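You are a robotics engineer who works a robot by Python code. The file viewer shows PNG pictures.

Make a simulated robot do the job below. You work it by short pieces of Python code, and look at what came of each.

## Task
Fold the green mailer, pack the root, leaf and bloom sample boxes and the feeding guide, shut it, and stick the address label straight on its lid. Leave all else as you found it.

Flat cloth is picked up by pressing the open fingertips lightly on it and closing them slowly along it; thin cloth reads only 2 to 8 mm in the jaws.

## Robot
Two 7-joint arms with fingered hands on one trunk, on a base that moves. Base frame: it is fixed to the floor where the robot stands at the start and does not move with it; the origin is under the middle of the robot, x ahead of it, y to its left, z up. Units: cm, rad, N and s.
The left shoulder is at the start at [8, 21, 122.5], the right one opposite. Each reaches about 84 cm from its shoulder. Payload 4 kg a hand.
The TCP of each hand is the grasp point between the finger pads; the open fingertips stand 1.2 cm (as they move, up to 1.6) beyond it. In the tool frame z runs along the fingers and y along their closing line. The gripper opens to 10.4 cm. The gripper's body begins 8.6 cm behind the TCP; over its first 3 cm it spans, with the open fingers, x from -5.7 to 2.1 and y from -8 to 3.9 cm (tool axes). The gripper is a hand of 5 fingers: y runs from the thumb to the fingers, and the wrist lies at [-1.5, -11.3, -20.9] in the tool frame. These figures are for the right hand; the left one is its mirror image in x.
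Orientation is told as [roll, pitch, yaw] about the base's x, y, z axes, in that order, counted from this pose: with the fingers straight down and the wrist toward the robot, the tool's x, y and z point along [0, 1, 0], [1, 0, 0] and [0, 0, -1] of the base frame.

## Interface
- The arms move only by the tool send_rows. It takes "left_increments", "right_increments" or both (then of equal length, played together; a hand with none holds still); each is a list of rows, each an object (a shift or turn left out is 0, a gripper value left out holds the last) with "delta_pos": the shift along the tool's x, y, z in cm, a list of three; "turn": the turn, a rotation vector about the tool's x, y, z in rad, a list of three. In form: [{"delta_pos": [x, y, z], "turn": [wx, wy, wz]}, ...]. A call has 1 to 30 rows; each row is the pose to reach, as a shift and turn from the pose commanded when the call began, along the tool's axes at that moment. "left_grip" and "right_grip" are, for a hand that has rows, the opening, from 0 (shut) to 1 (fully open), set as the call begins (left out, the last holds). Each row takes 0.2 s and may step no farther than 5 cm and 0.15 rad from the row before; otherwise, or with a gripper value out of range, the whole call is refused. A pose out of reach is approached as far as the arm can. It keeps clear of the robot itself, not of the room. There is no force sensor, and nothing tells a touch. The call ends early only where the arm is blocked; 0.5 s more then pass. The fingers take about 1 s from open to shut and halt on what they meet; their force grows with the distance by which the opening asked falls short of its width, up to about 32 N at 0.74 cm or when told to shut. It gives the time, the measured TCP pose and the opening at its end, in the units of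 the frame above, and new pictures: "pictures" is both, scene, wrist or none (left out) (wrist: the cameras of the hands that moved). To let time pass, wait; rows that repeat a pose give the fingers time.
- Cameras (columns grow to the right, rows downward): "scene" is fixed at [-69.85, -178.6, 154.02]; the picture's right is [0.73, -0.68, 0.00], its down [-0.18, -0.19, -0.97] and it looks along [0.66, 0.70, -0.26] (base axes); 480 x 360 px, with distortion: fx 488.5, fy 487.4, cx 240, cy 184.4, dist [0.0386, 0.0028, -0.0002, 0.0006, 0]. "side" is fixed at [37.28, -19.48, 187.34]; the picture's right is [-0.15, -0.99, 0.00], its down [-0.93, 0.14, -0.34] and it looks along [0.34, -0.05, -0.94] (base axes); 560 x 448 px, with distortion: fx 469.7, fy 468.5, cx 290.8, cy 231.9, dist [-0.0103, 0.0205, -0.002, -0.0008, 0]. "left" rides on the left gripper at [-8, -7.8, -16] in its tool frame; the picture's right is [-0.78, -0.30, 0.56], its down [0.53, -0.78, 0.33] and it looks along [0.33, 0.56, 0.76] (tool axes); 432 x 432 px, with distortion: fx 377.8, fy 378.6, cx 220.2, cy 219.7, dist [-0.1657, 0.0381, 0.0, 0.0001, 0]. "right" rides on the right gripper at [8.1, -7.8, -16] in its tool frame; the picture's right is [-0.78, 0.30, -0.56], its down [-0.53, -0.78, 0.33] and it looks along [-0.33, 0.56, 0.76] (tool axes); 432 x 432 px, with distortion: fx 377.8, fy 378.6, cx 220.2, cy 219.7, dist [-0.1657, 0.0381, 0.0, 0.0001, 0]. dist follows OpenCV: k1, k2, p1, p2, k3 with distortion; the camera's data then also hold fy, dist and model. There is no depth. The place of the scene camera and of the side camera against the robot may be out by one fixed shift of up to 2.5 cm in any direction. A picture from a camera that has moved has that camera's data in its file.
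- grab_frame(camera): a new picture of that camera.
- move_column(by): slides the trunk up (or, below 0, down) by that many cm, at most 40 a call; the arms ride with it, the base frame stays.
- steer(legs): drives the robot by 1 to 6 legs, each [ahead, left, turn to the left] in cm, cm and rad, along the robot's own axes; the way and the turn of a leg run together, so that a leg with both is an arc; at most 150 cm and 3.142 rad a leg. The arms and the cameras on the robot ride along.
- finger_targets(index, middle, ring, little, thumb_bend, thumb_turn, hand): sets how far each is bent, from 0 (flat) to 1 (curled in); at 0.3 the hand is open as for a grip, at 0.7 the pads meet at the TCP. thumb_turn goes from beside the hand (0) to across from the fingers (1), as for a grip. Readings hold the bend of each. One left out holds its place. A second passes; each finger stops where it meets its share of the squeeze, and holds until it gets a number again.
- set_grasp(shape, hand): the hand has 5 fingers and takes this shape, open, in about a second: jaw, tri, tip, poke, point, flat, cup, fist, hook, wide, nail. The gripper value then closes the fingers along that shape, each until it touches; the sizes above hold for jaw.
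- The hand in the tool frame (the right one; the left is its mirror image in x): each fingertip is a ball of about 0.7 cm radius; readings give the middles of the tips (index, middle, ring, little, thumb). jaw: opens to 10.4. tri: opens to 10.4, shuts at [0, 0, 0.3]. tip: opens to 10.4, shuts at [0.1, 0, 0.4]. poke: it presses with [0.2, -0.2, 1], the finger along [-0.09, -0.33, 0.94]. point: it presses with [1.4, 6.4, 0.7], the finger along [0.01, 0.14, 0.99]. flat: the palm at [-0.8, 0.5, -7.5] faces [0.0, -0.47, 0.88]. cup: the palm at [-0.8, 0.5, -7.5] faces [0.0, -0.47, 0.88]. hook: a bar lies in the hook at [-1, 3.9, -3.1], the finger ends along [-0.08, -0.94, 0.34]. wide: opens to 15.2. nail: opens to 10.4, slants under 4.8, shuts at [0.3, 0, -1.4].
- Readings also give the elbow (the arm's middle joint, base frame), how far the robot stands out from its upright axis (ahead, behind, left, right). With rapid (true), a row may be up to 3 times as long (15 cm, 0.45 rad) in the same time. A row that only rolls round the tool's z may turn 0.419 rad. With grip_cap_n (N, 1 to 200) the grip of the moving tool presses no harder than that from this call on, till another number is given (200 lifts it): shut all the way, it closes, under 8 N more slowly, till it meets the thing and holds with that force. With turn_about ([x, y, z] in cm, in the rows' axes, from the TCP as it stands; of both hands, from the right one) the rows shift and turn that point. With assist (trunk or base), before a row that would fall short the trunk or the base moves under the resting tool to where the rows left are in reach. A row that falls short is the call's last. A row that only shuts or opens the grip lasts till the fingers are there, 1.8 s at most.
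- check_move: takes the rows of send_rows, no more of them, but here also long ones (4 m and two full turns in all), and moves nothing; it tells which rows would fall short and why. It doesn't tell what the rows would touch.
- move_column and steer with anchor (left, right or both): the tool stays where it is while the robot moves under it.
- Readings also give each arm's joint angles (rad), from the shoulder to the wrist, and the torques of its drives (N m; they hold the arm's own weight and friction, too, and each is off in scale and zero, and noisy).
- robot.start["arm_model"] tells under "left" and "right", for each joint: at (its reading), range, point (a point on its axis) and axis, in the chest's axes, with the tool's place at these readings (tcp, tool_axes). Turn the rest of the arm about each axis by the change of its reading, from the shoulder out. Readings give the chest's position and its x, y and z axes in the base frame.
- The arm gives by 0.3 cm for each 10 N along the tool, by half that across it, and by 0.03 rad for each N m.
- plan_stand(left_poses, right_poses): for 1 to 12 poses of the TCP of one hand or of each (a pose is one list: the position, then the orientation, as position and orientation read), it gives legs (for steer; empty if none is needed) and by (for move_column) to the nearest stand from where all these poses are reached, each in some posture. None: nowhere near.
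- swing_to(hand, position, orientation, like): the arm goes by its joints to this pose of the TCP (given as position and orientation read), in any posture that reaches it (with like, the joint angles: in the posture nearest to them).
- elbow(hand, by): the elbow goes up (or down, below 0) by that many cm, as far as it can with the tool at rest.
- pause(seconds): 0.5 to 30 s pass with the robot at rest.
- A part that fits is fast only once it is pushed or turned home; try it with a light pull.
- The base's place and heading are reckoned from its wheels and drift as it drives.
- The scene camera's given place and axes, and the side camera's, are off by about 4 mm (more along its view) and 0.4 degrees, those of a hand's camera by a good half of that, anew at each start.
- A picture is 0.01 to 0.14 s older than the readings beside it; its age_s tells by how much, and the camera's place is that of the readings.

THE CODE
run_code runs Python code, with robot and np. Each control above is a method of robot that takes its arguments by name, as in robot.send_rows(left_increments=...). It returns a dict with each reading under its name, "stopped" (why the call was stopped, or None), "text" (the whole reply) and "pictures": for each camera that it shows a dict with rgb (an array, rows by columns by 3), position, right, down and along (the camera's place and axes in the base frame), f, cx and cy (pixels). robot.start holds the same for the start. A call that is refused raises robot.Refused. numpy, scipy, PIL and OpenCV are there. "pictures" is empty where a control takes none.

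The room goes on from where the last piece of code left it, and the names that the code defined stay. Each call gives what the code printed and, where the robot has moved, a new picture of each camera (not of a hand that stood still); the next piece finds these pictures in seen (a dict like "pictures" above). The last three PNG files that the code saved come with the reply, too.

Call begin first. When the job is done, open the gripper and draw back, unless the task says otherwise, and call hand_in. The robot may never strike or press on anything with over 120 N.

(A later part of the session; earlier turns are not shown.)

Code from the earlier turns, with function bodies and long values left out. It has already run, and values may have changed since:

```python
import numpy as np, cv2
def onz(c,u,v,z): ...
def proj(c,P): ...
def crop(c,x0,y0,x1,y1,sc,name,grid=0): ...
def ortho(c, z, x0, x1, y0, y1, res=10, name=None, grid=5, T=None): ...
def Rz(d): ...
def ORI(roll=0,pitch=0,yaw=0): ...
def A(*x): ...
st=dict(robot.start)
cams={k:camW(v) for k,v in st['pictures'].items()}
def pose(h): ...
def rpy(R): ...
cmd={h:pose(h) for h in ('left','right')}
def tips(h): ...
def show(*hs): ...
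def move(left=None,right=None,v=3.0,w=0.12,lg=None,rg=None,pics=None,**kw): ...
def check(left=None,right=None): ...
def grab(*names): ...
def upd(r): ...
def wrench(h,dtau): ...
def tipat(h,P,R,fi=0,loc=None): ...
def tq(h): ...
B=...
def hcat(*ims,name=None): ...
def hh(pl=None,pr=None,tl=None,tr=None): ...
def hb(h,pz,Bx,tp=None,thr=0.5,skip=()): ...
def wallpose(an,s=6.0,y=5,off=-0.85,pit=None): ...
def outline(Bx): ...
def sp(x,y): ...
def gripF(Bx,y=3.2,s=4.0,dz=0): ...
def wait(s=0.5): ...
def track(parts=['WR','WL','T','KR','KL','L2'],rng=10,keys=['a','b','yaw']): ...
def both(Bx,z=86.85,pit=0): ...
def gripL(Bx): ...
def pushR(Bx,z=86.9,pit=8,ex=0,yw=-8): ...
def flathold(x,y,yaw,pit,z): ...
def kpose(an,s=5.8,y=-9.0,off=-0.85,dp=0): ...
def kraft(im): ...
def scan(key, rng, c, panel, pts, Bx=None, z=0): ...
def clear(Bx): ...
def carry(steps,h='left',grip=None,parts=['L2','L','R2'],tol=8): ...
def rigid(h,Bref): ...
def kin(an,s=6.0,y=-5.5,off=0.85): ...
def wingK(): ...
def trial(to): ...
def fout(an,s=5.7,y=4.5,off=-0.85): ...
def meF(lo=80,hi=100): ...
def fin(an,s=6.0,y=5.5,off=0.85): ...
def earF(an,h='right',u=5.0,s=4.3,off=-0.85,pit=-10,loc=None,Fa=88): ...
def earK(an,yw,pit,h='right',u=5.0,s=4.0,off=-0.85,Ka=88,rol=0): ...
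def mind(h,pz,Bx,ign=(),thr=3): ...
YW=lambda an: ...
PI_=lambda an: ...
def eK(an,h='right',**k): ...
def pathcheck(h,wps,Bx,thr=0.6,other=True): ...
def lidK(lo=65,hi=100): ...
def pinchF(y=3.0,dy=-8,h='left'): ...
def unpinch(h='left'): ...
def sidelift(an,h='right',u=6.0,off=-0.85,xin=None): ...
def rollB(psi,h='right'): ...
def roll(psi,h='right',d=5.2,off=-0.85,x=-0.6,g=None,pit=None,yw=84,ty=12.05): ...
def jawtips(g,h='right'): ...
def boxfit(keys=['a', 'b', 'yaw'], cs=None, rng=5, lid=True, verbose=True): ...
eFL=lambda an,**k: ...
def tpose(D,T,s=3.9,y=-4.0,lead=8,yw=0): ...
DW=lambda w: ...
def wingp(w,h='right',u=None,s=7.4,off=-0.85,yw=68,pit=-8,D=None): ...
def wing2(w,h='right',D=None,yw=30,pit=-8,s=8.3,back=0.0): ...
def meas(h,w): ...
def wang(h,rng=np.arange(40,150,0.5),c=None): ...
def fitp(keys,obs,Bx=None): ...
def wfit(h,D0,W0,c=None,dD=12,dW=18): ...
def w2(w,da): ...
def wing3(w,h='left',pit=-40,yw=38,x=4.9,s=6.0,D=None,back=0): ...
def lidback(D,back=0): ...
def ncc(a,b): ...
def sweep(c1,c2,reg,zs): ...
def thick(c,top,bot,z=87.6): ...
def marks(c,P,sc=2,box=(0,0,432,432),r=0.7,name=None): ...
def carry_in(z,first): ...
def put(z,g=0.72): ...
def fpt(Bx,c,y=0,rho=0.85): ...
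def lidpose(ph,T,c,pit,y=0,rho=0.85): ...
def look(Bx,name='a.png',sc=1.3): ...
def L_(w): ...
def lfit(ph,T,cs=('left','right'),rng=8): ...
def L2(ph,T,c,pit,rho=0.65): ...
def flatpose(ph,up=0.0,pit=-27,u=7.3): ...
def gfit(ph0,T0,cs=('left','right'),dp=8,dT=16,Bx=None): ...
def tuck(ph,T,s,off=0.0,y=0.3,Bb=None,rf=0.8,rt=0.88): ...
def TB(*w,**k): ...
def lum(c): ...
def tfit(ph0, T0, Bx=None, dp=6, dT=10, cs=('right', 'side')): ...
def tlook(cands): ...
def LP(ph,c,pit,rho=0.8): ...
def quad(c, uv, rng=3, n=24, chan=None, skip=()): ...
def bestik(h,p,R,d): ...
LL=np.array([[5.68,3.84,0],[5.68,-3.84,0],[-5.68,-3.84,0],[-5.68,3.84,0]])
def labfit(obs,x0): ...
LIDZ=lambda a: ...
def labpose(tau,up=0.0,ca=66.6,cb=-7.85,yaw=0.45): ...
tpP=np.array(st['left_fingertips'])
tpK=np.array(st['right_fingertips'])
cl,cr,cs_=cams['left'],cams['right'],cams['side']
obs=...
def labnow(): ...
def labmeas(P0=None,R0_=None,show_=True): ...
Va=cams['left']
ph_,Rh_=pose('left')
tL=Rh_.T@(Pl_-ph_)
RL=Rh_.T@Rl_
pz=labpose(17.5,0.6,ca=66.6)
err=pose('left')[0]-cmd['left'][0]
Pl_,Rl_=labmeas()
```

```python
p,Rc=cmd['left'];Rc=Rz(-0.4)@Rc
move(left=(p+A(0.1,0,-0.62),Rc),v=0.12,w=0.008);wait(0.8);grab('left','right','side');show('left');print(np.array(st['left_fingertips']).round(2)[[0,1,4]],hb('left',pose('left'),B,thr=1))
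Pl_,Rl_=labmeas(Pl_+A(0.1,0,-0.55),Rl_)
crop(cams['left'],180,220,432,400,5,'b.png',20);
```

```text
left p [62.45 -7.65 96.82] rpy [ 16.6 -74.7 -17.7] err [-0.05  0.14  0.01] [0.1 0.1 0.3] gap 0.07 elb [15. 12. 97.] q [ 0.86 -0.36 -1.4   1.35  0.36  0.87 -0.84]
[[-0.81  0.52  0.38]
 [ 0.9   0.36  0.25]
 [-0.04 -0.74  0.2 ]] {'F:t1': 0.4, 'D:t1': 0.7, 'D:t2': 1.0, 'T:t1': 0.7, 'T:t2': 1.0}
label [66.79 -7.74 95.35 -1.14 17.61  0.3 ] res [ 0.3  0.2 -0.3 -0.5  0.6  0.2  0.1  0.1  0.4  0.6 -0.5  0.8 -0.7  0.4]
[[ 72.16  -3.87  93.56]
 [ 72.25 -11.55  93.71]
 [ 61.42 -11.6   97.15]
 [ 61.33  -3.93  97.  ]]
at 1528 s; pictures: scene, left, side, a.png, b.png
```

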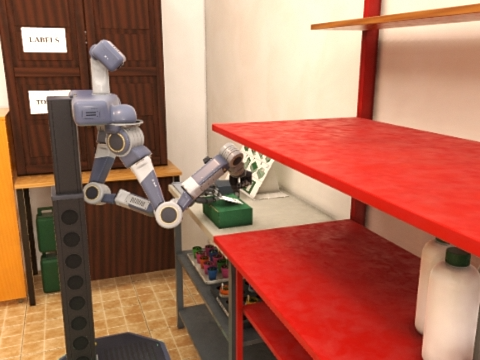

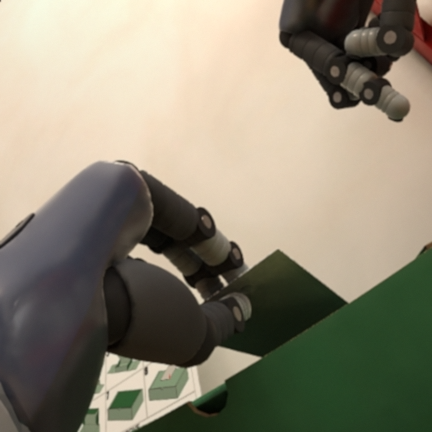

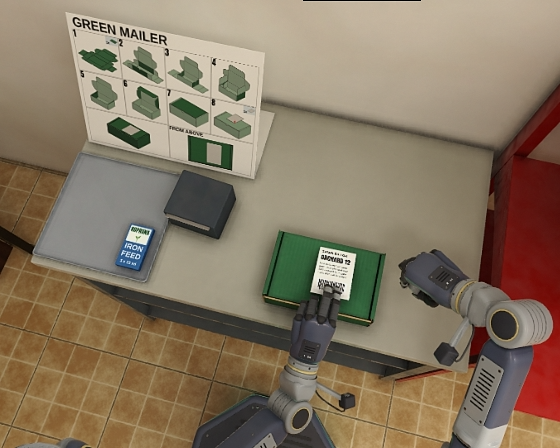

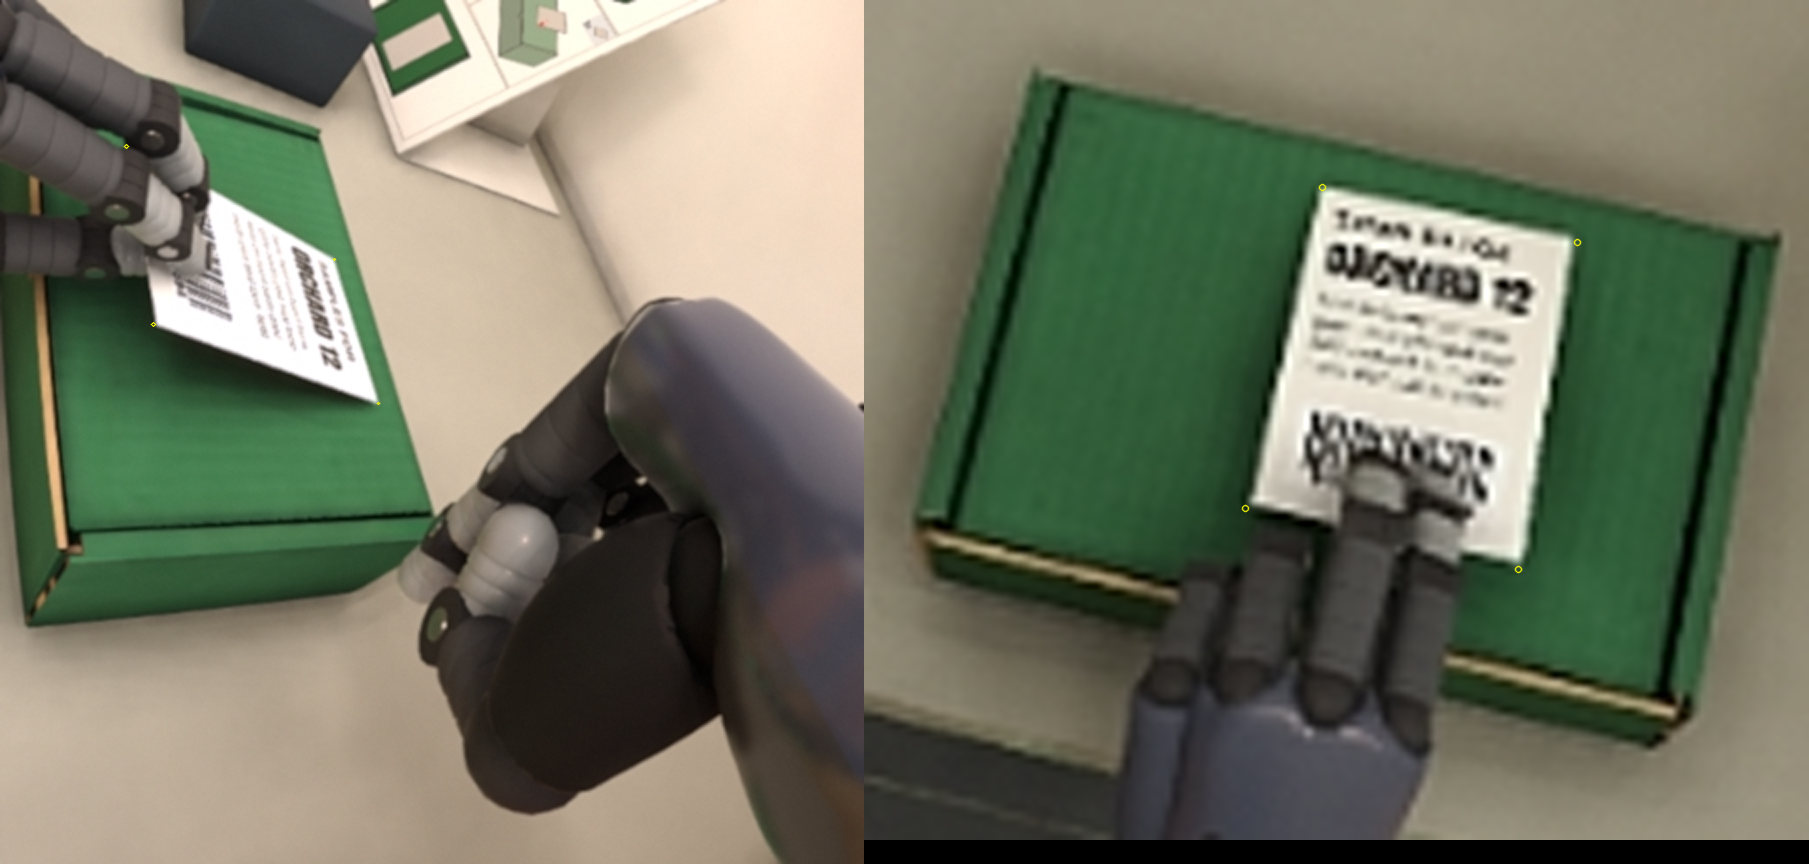

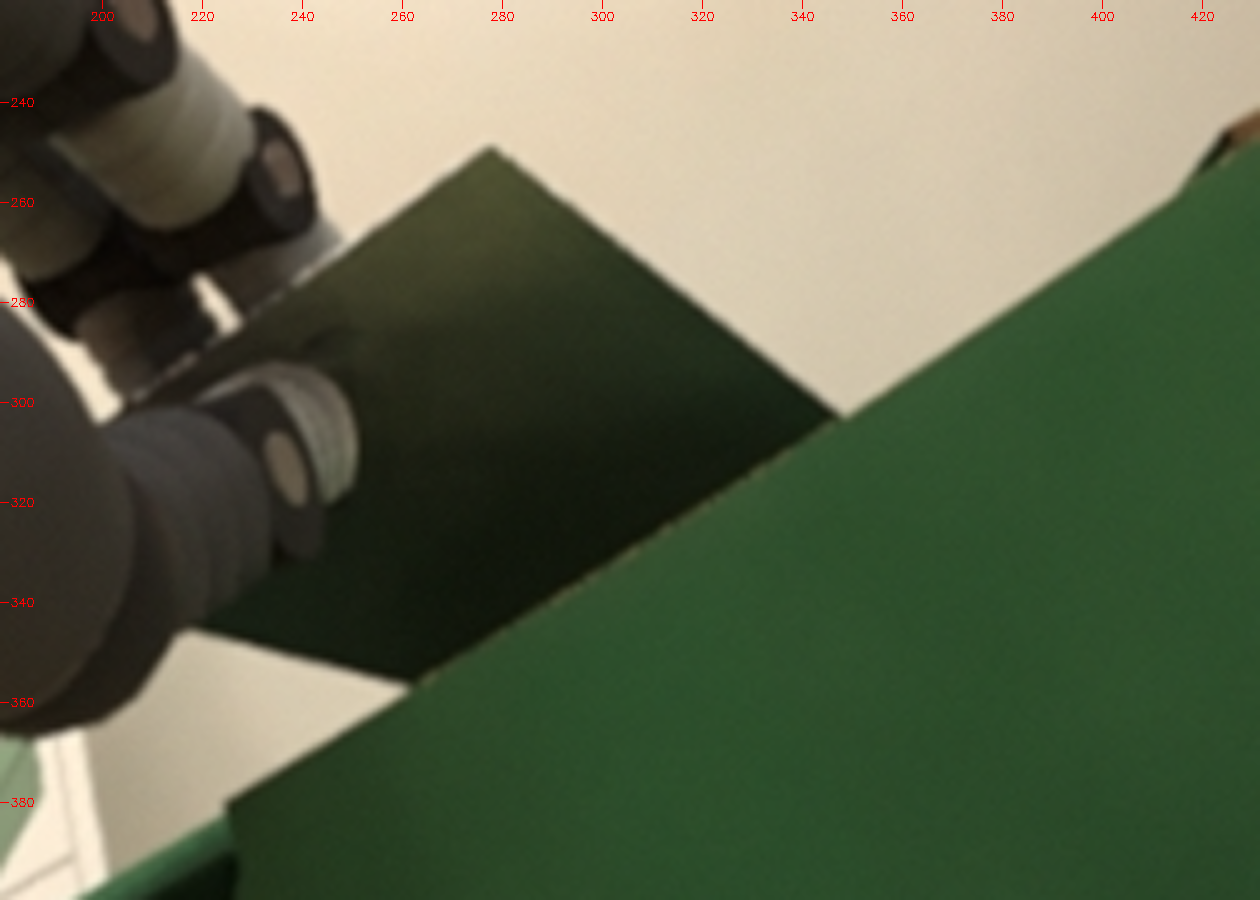

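```python
print(pose('left')); print(pose('right'))
print(tips('left')); print(tips('right'))
print(Pl_, Rl_)
print(st.keys())
```

```text
(array([62.45, -7.65, 96.82]), array([[ 0.03,  0.25,  0.97],
       [ 1.  , -0.08, -0.01],
       [ 0.08,  0.96, -0.25]]))
(array([ 66.12, -21.14, 100.96]), array([[-0.82,  0.56,  0.1 ],
       [ 0.57,  0.81,  0.14],
       [-0.  ,  0.17, -0.98]]))
[[62.93 -8.51 97.16]
 [62.81 -6.79 97.17]
 [56.09 -5.07 98.17]
 [55.52 -3.88 98.44]
 [62.46 -7.63 96.05]]
[[ 66.   -20.91 100.68]
 [ 66.12 -22.69 105.59]
 [ 67.19 -23.93 106.29]
 [ 68.08 -24.96 106.85]
 [ 65.07 -21.57 104.97]]
[66.79 -7.74 95.35] [[ 0.95 -0.01  0.3 ]
 [ 0.01  1.    0.02]
 [-0.3  -0.02  0.95]]
dict_keys(['stopped', 'text', 'clock', 'left_position', 'left_orientation', 'left_finger_gap', 'left_shape', 'left_bend', 'left_fingertips', 'left_joint angles', 'left_joint torques', 'left_elbow', 'right_position', 'right_orientation', 'right_finger_gap', 'right_shape', 'right_bend', 'right_fingertips', 'right_joint angles', 'right_joint torques', 'right_elbow', 'trunk travel left (down, up)', 'robot x, y, heading', 'stands out', 'chest position', 'chest axes', 'pictures', 'arm_model', "right joints allow a turn about the tool's z of", "left joints allow a turn about the tool's z of", 'taken', 'right hand out of reach, approached as far as the arm can', 'left hand out of reach, approached as far as the arm can'])
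at 1528 s; pictures: none, as the robot has not moved
```

```python
grab('left','right','side','scene')
Pl_,Rl_=labmeas(Pl_,Rl_)
o=ortho(cams['side'],93.6,54,78,-22,10,28,'b.png',grid=2)
hcat(cv2.resize(cams['left']['rgb'],None,fx=2,fy=2,interpolation=cv2.INTER_CUBIC),cv2.resize(cams['scene']['rgb'],None,fx=2,fy=2,interpolation=cv2.INTER_CUBIC),name='c.png')
print(tpK)
```

```text
label [66.81 -7.73 95.34 -1.09 17.67  0.25] res [ 0.1  0.  -0.1 -0.3  0.5  0.2  0.2  0.1  0.4  0.5 -0.5  0.7 -0.7  0.2]
[[ 72.18  -3.87  93.54]
 [ 72.26 -11.55  93.68]
 [ 61.43 -11.6   97.13]
 [ 61.36  -3.92  96.99]]
[[ 0.15  0.19  0.27]
 [-0.9  -0.44 -4.78]
 [-2.49 -0.72 -5.53]
 [-3.81 -0.95 -6.14]
 [ 0.63 -0.35 -3.97]]
at 1528 s; pictures: a.png, b.png, c.png
```

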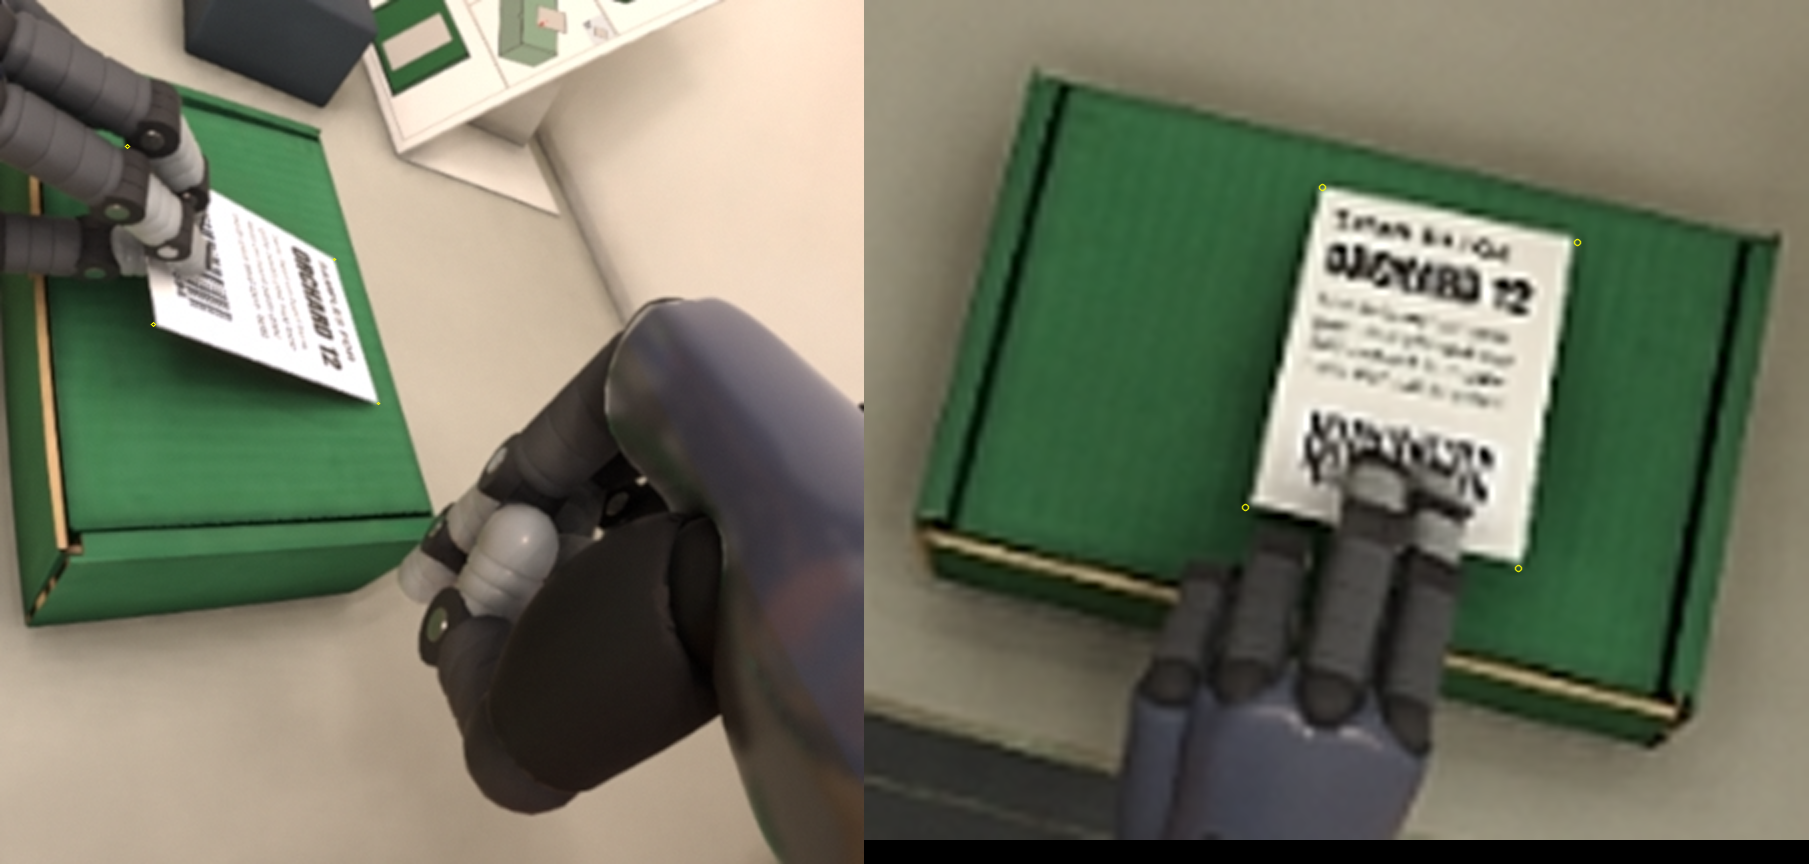

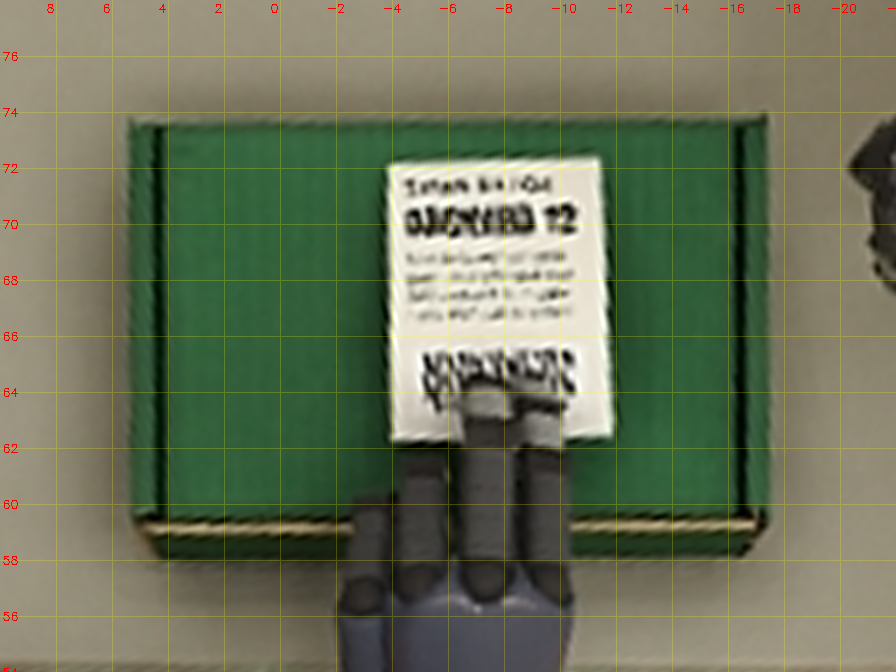

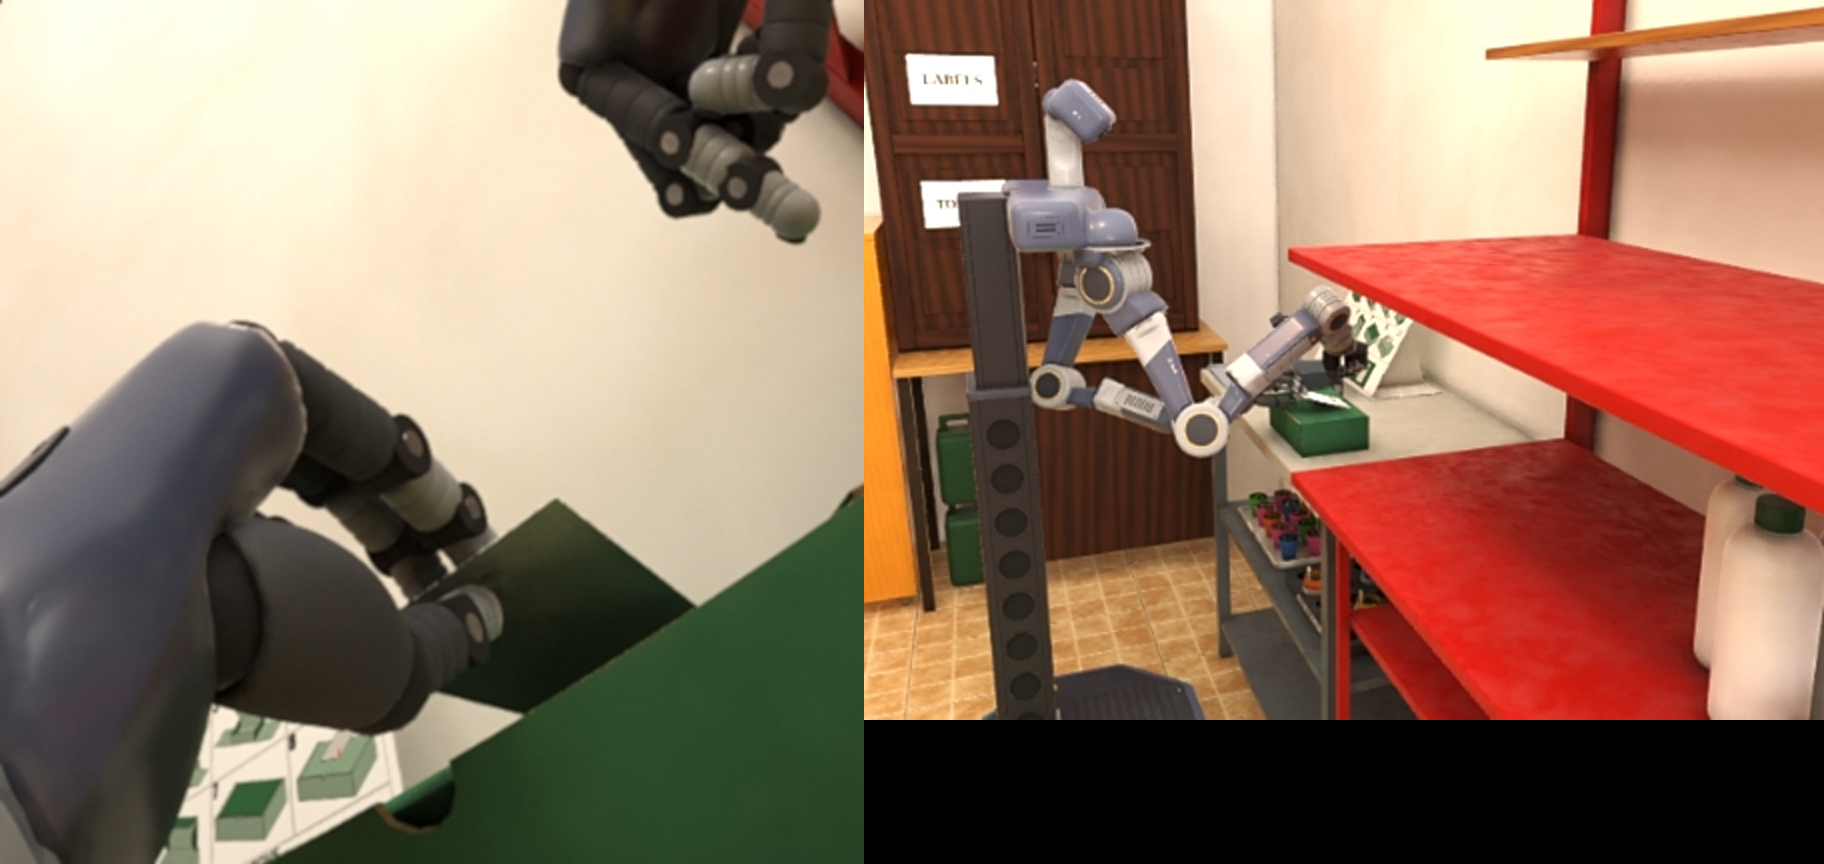

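```python
Rk=ORI(0,-10,55)
w1=tipat('right',(71.3,-13,99.0),Rk,loc=tpK[0]); w2=tipat('right',(71.3,-7.75,96.2),Rk,loc=tpK[0]); w3=tipat('right',(71.3,-7.75,94.5),Rk,loc=tpK[0])
for w in (w1,w2,w3): print(w[0],hh(pose('left'),w))
print(check(right=[w1,w2,w3]))
```

```text
[ 71.29 -13.28  99.23] (8.0, 'f01', 't1')
[71.29 -8.03 96.43] (4.6, 'f01', 't0')
[71.29 -8.03 94.73] (4.2, 'f01', 't0')
every row is in reach
right fingertips at the last pose, as now bent (base frame): [[62.7, -34.6, 94.4], [62.2, -36.3, 99.2], [62.7, -37.8, 100.0], [63.2, -39.1, 100.5], [61.6, -34.9, 98.7]]
at 1528 s; pictures: scene, side
```

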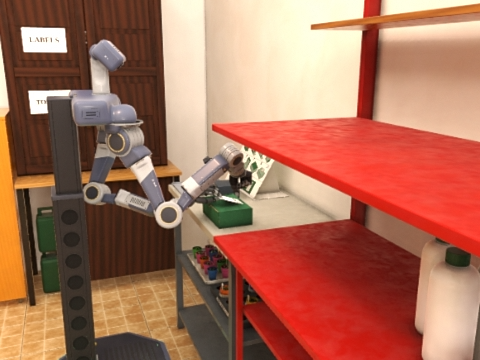

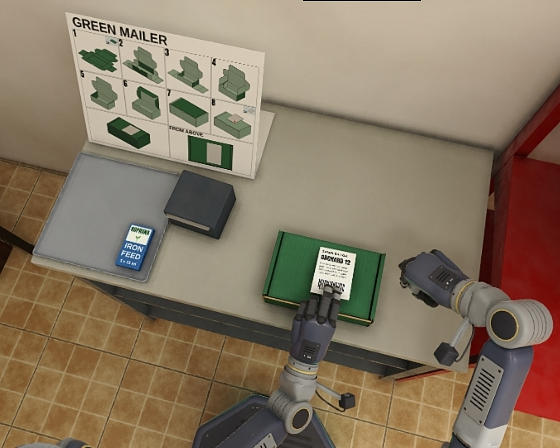

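```python
move(right=[w1,w2],v=1.5)
wait(0.5)
print(tips('right')[0])
grab('right','side','left')
hcat(cv2.resize(cams['right']['rgb'],None,fx=2,fy=2,interpolation=cv2.INTER_CUBIC),ortho(cams['side'],93.6,54,78,-22,10,28,grid=2),name='a.png')
```

```text
[71.31 -7.86 96.09]
at 1531 s; pictures: scene, right, side, a.png
```

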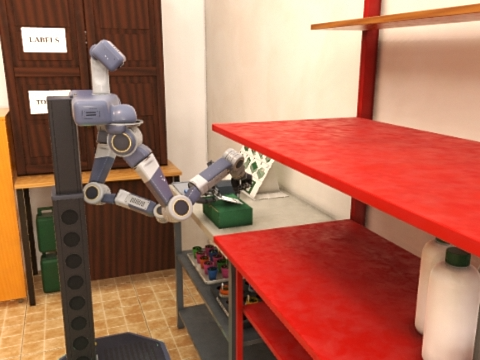

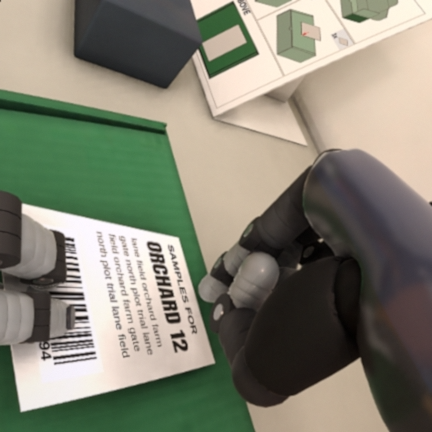

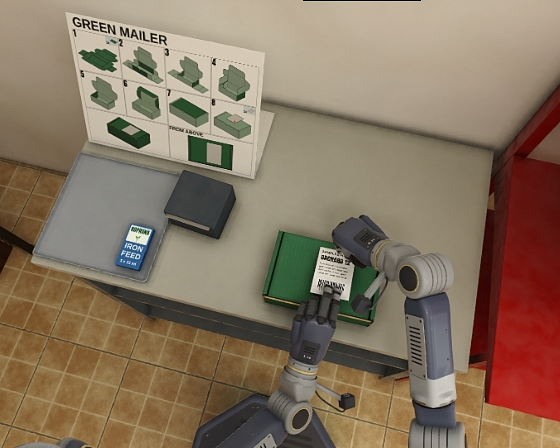

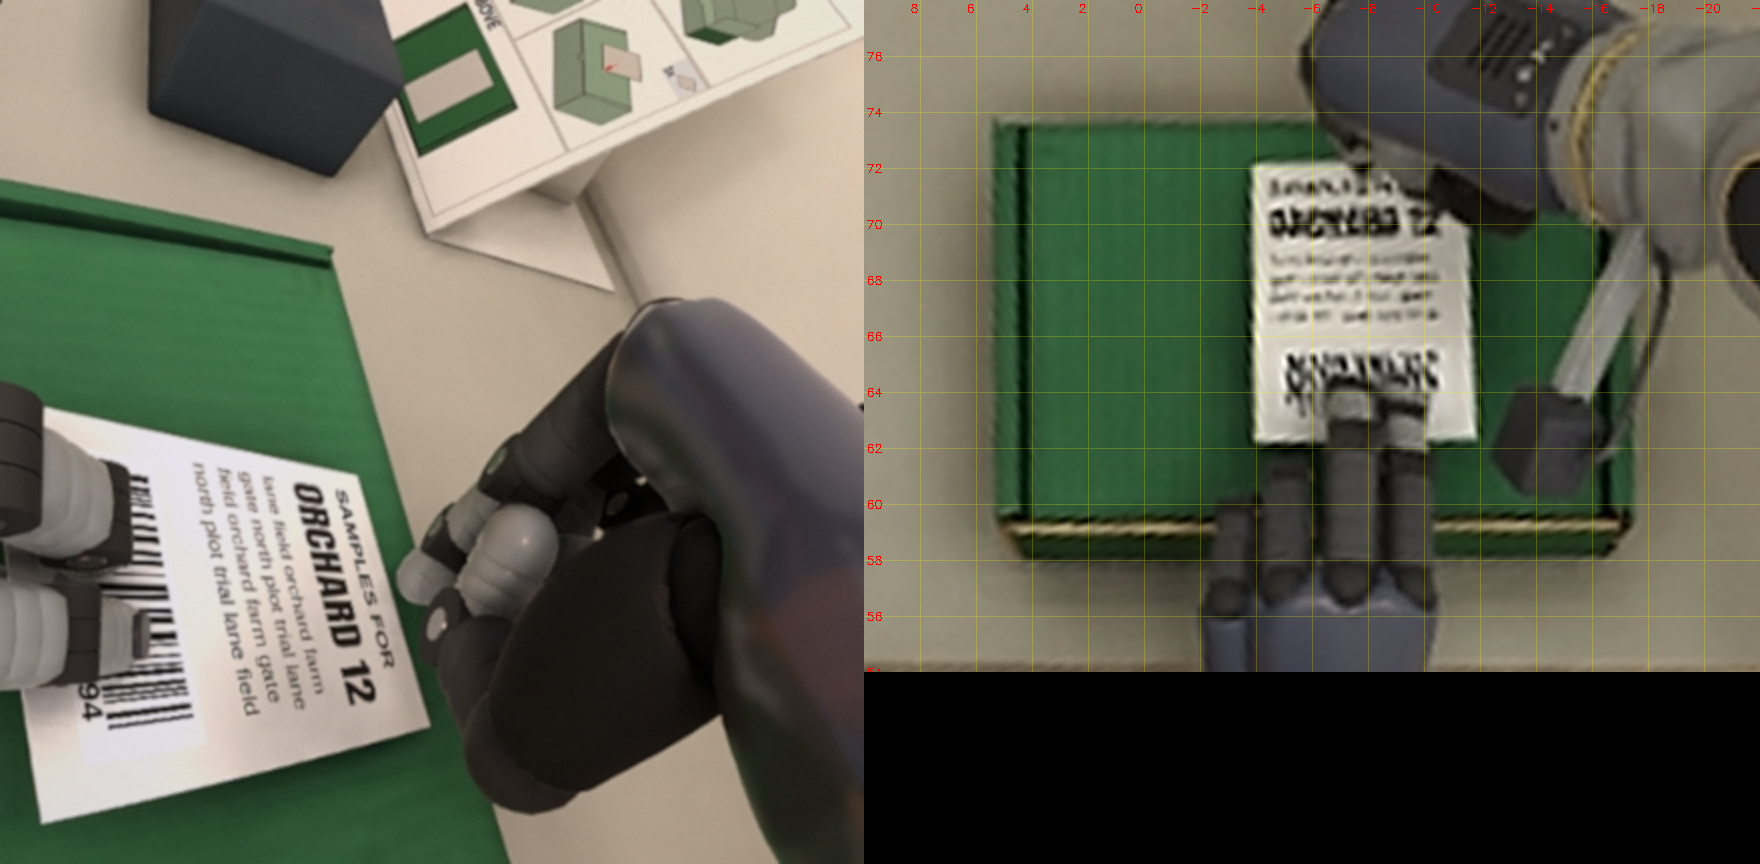

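```python
ims=[]
t0=None
for z in (95.2,94.9,94.75,94.6):
    move(right=tipat('right',(71.2,-7.65,z),Rk,loc=tpK[0]),v=0.5)
    wait(0.5)
    if t0 is None: t0=tq('right')
    grab('right','left')
    print(z,tips('right')[0],wrench('right',tq('right')-t0).round(1))
    ims.append(np.vstack([crop(cams['right'],0,180,260,432,1.75,None),crop(cams['left'],170,220,430,400,1.75,None)]))
hcat(*ims,name='a.png')
```

```text
95.2 [71.12 -7.64 95.06] [0. 0. 0.]
94.9 [71.22 -7.7  94.87] [-0.6  0.  -0.1]
94.75 [71.31 -7.67 94.69] [ 0.2  0.1 -0.4]
94.6 [71.23 -7.65 94.52] [-1.5 -0.7  0.7]
at 1537 s; pictures: scene, right, side, a.png
```

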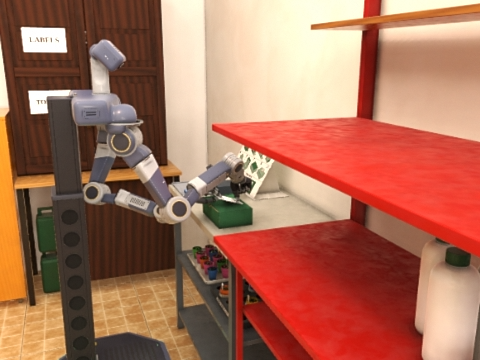

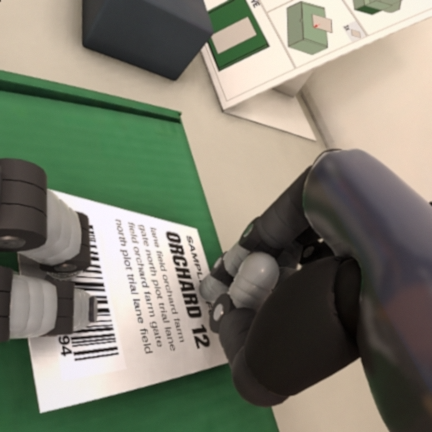

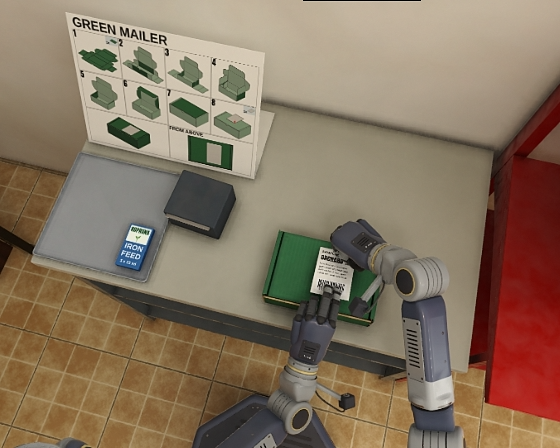

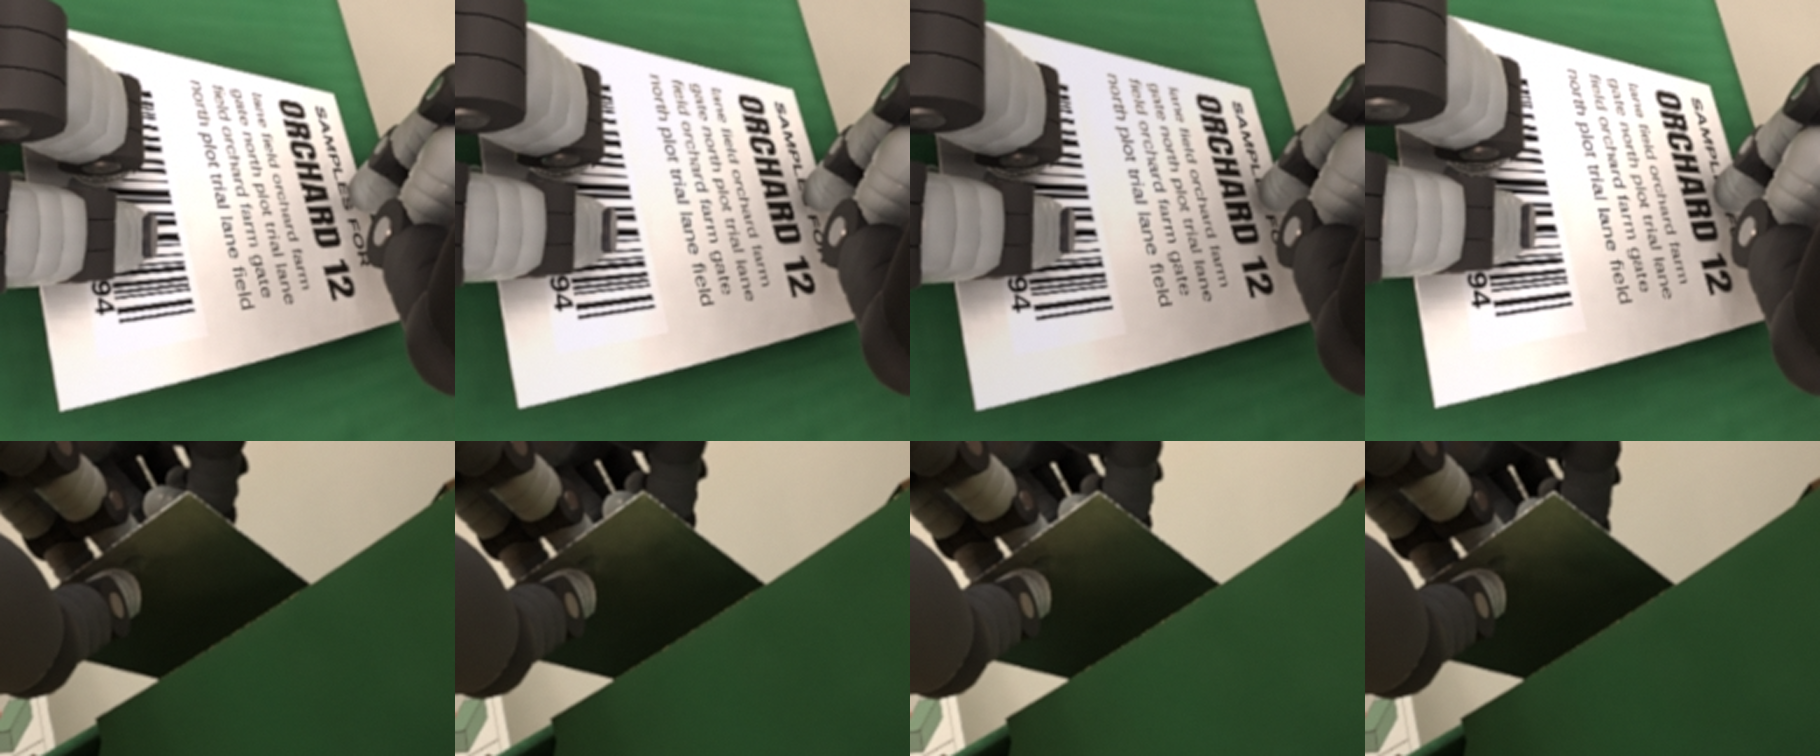

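```python
move(right=tipat('right',(71.2,-7.65,94.47),Rk,loc=tpK[0]),v=0.5)
wait(0.5)
print(tips('right')[0],wrench('right',tq('right')-t0).round(1), st['right_fingertips'][0], st['right_bend'])
print(st['left_bend'],st['left_finger_gap'],st['left_fingertips'])
grab('right','left')
hcat(crop(cams['right'],0,150,280,432,3,None),crop(cams['left'],170,220,430,400,3,None),name='a.png')
```

```text
[71.24 -7.66 94.5 ] [-0.1  0.7  1.4] [0.23, 0.07, 0.3] [0.71, 0.93, 0.95, 0.96, 1.0, 1.0]
[0.71, 0.71, 1.0, 1.0, 0.69, 1.0] 0.04 [[-0.88, 0.5, 0.31], [0.9, 0.36, 0.25], [2.49, -0.51, -6.52], [3.68, -0.49, -7.15], [0.08, -0.68, 0.16]]
at 1538 s; pictures: scene, side, a.png
```

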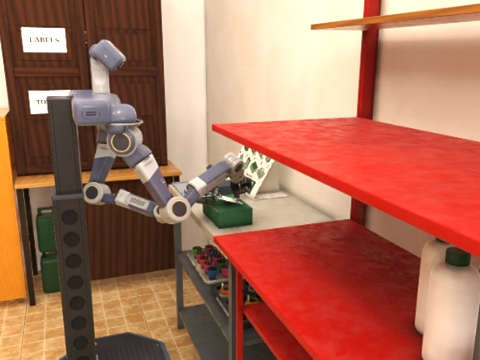

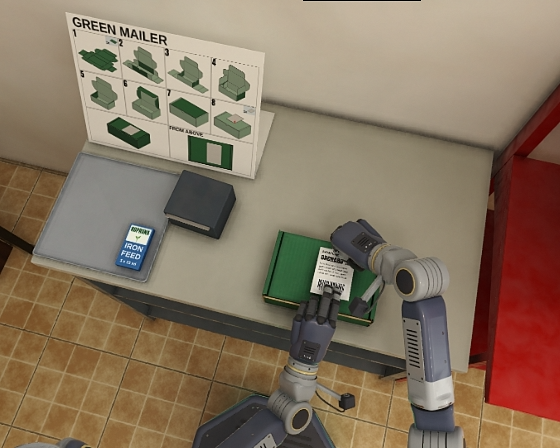

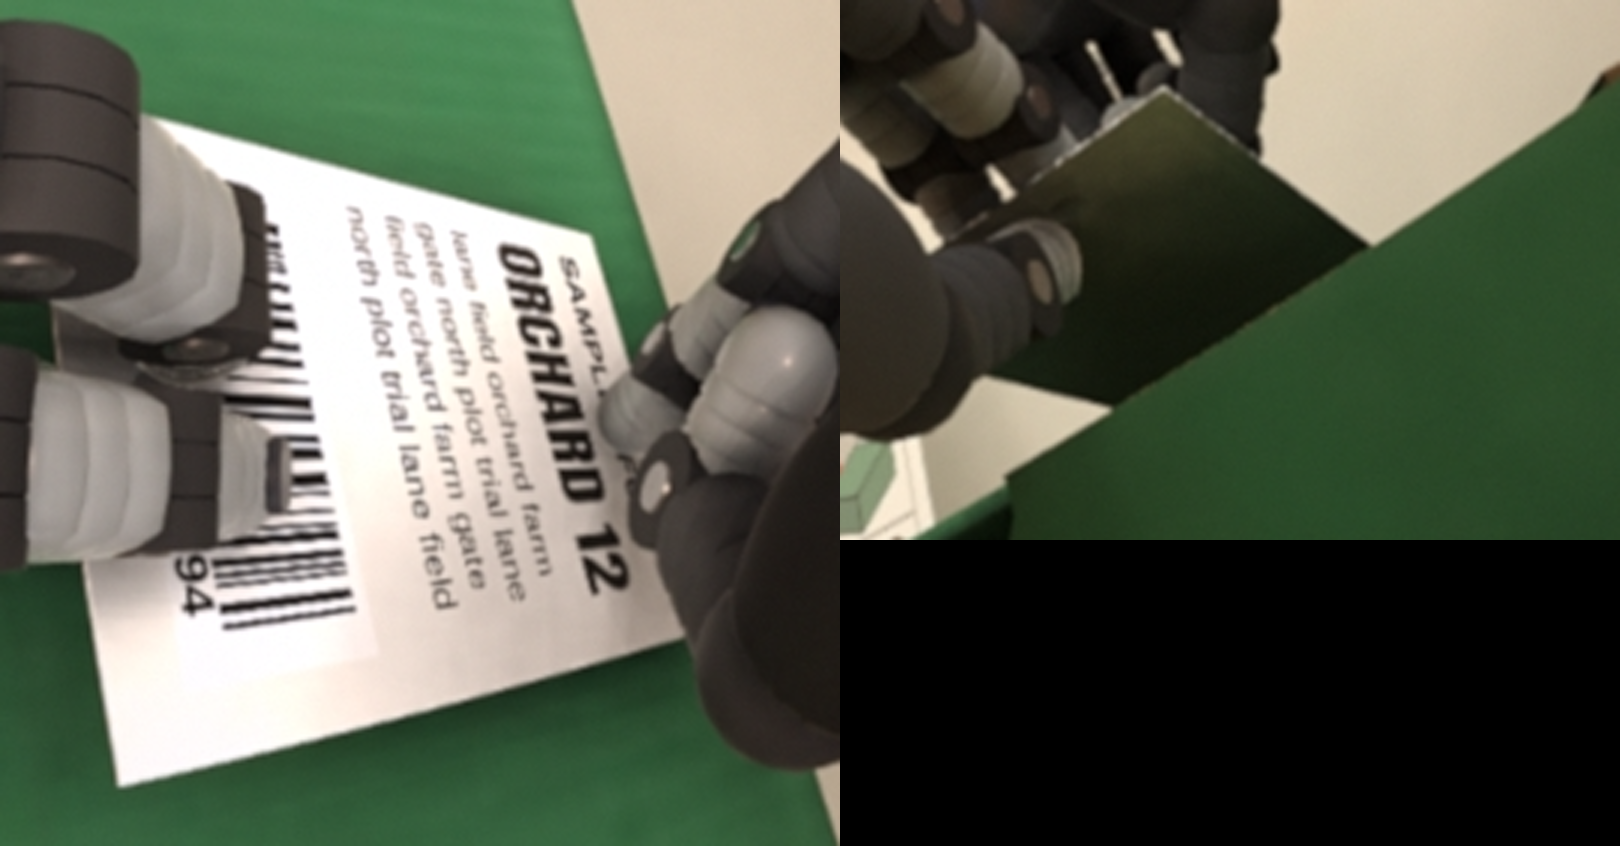

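```python
r=upd(robot.finger_targets(index=0.6,middle=0.6,hand='left'))
print(r['stopped'],st['left_bend'],tips('left'))
grab('right','left','side')
hcat(crop(cams['right'],0,150,280,432,3,None),crop(cams['left'],170,220,430,400,3,None),name='a.png')
ortho(cams['side'],93.6,54,78,-22,10,28,'b.png',grid=2);
```

```text
None [0.67, 0.67, 1.0, 1.0, 0.68, 1.0] [[63.11 -8.55 97.8 ]
 [63.05 -6.99 97.87]
 [56.05 -5.08 98.16]
 [55.53 -3.96 98.4 ]
 [62.38 -7.57 96.12]]
at 1539 s; pictures: scene, left, side, a.png, b.png
```

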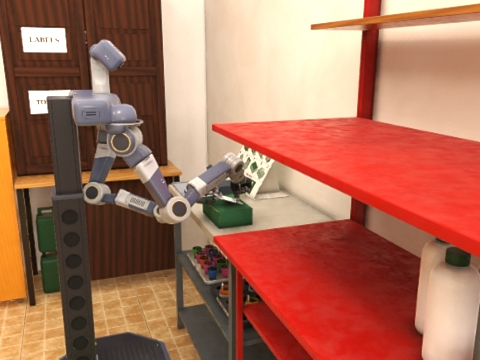

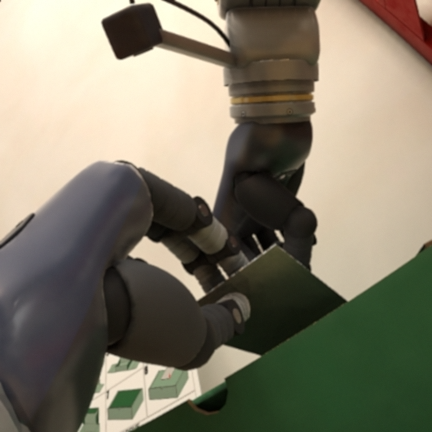

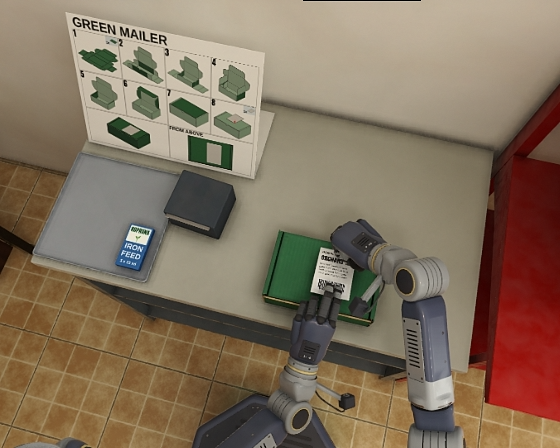

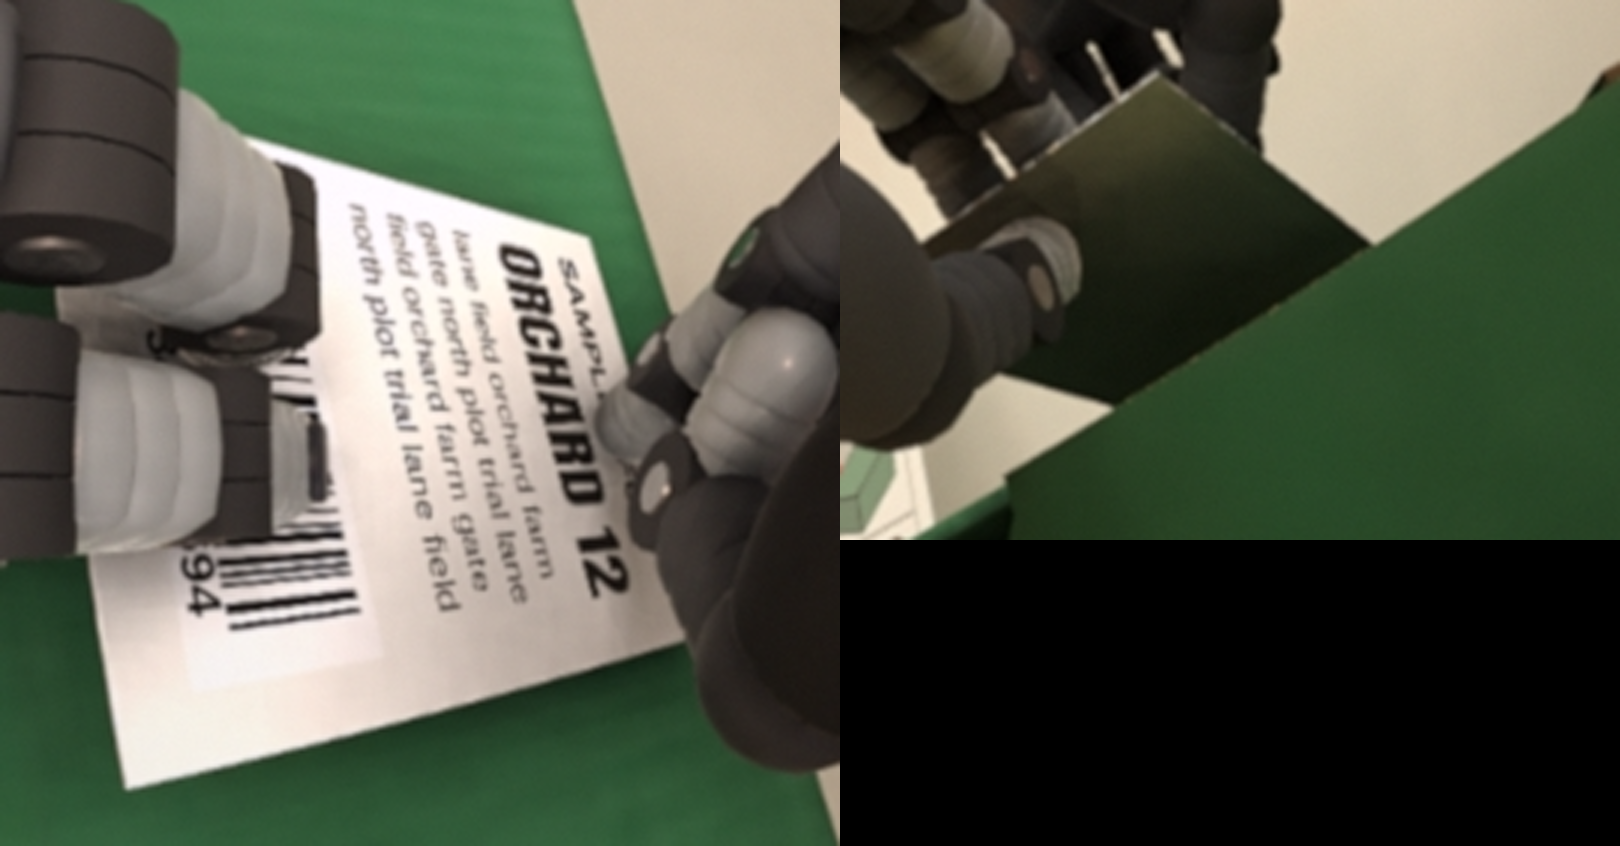

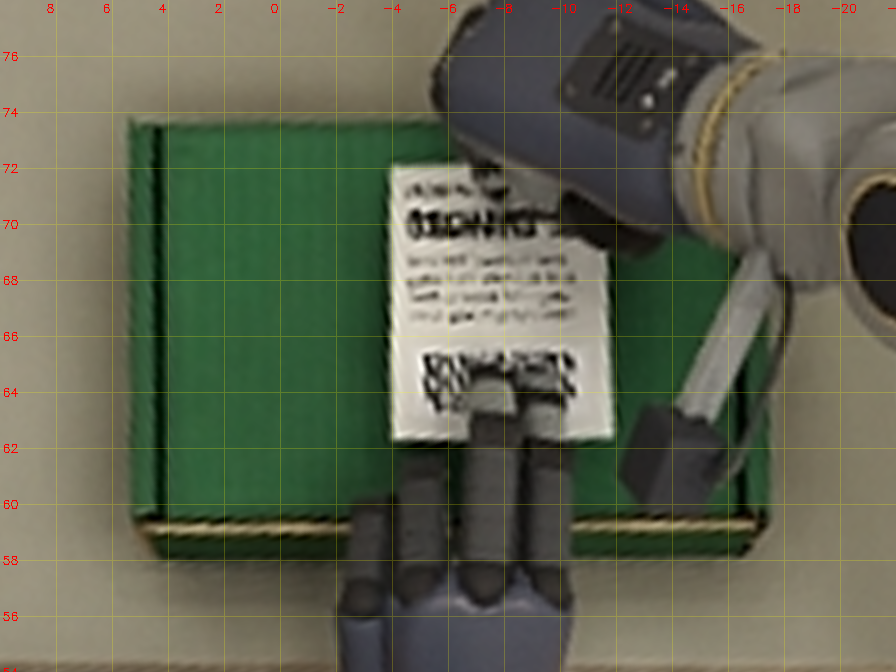

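```python
pL,RLh=cmd['left']
print(pL,st['left_bend'])
move(left=(pL+A(-0.7,0,0.0),RLh),v=0.15)
wait(0.5)
print(tips('left'),st['left_bend'])
grab('right','left','side')
hcat(crop(cams['right'],0,150,280,432,3,None),crop(cams['left'],170,220,430,400,3,None),name='a.png')
ortho(cams['side'],93.6,54,78,-22,10,28,'b.png',grid=2);
```

```text
[62.5  -7.79 96.81] [0.67, 0.67, 1.0, 1.0, 0.68, 1.0]
[[62.67 -8.56 98.55]
 [62.72 -6.7  98.77]
 [55.44 -5.12 98.15]
 [54.92 -3.99 98.39]
 [61.88 -7.56 96.  ]] [0.6, 0.6, 1.0, 1.0, 0.7, 1.0]
at 1541 s; pictures: scene, left, side, a.png, b.png
```

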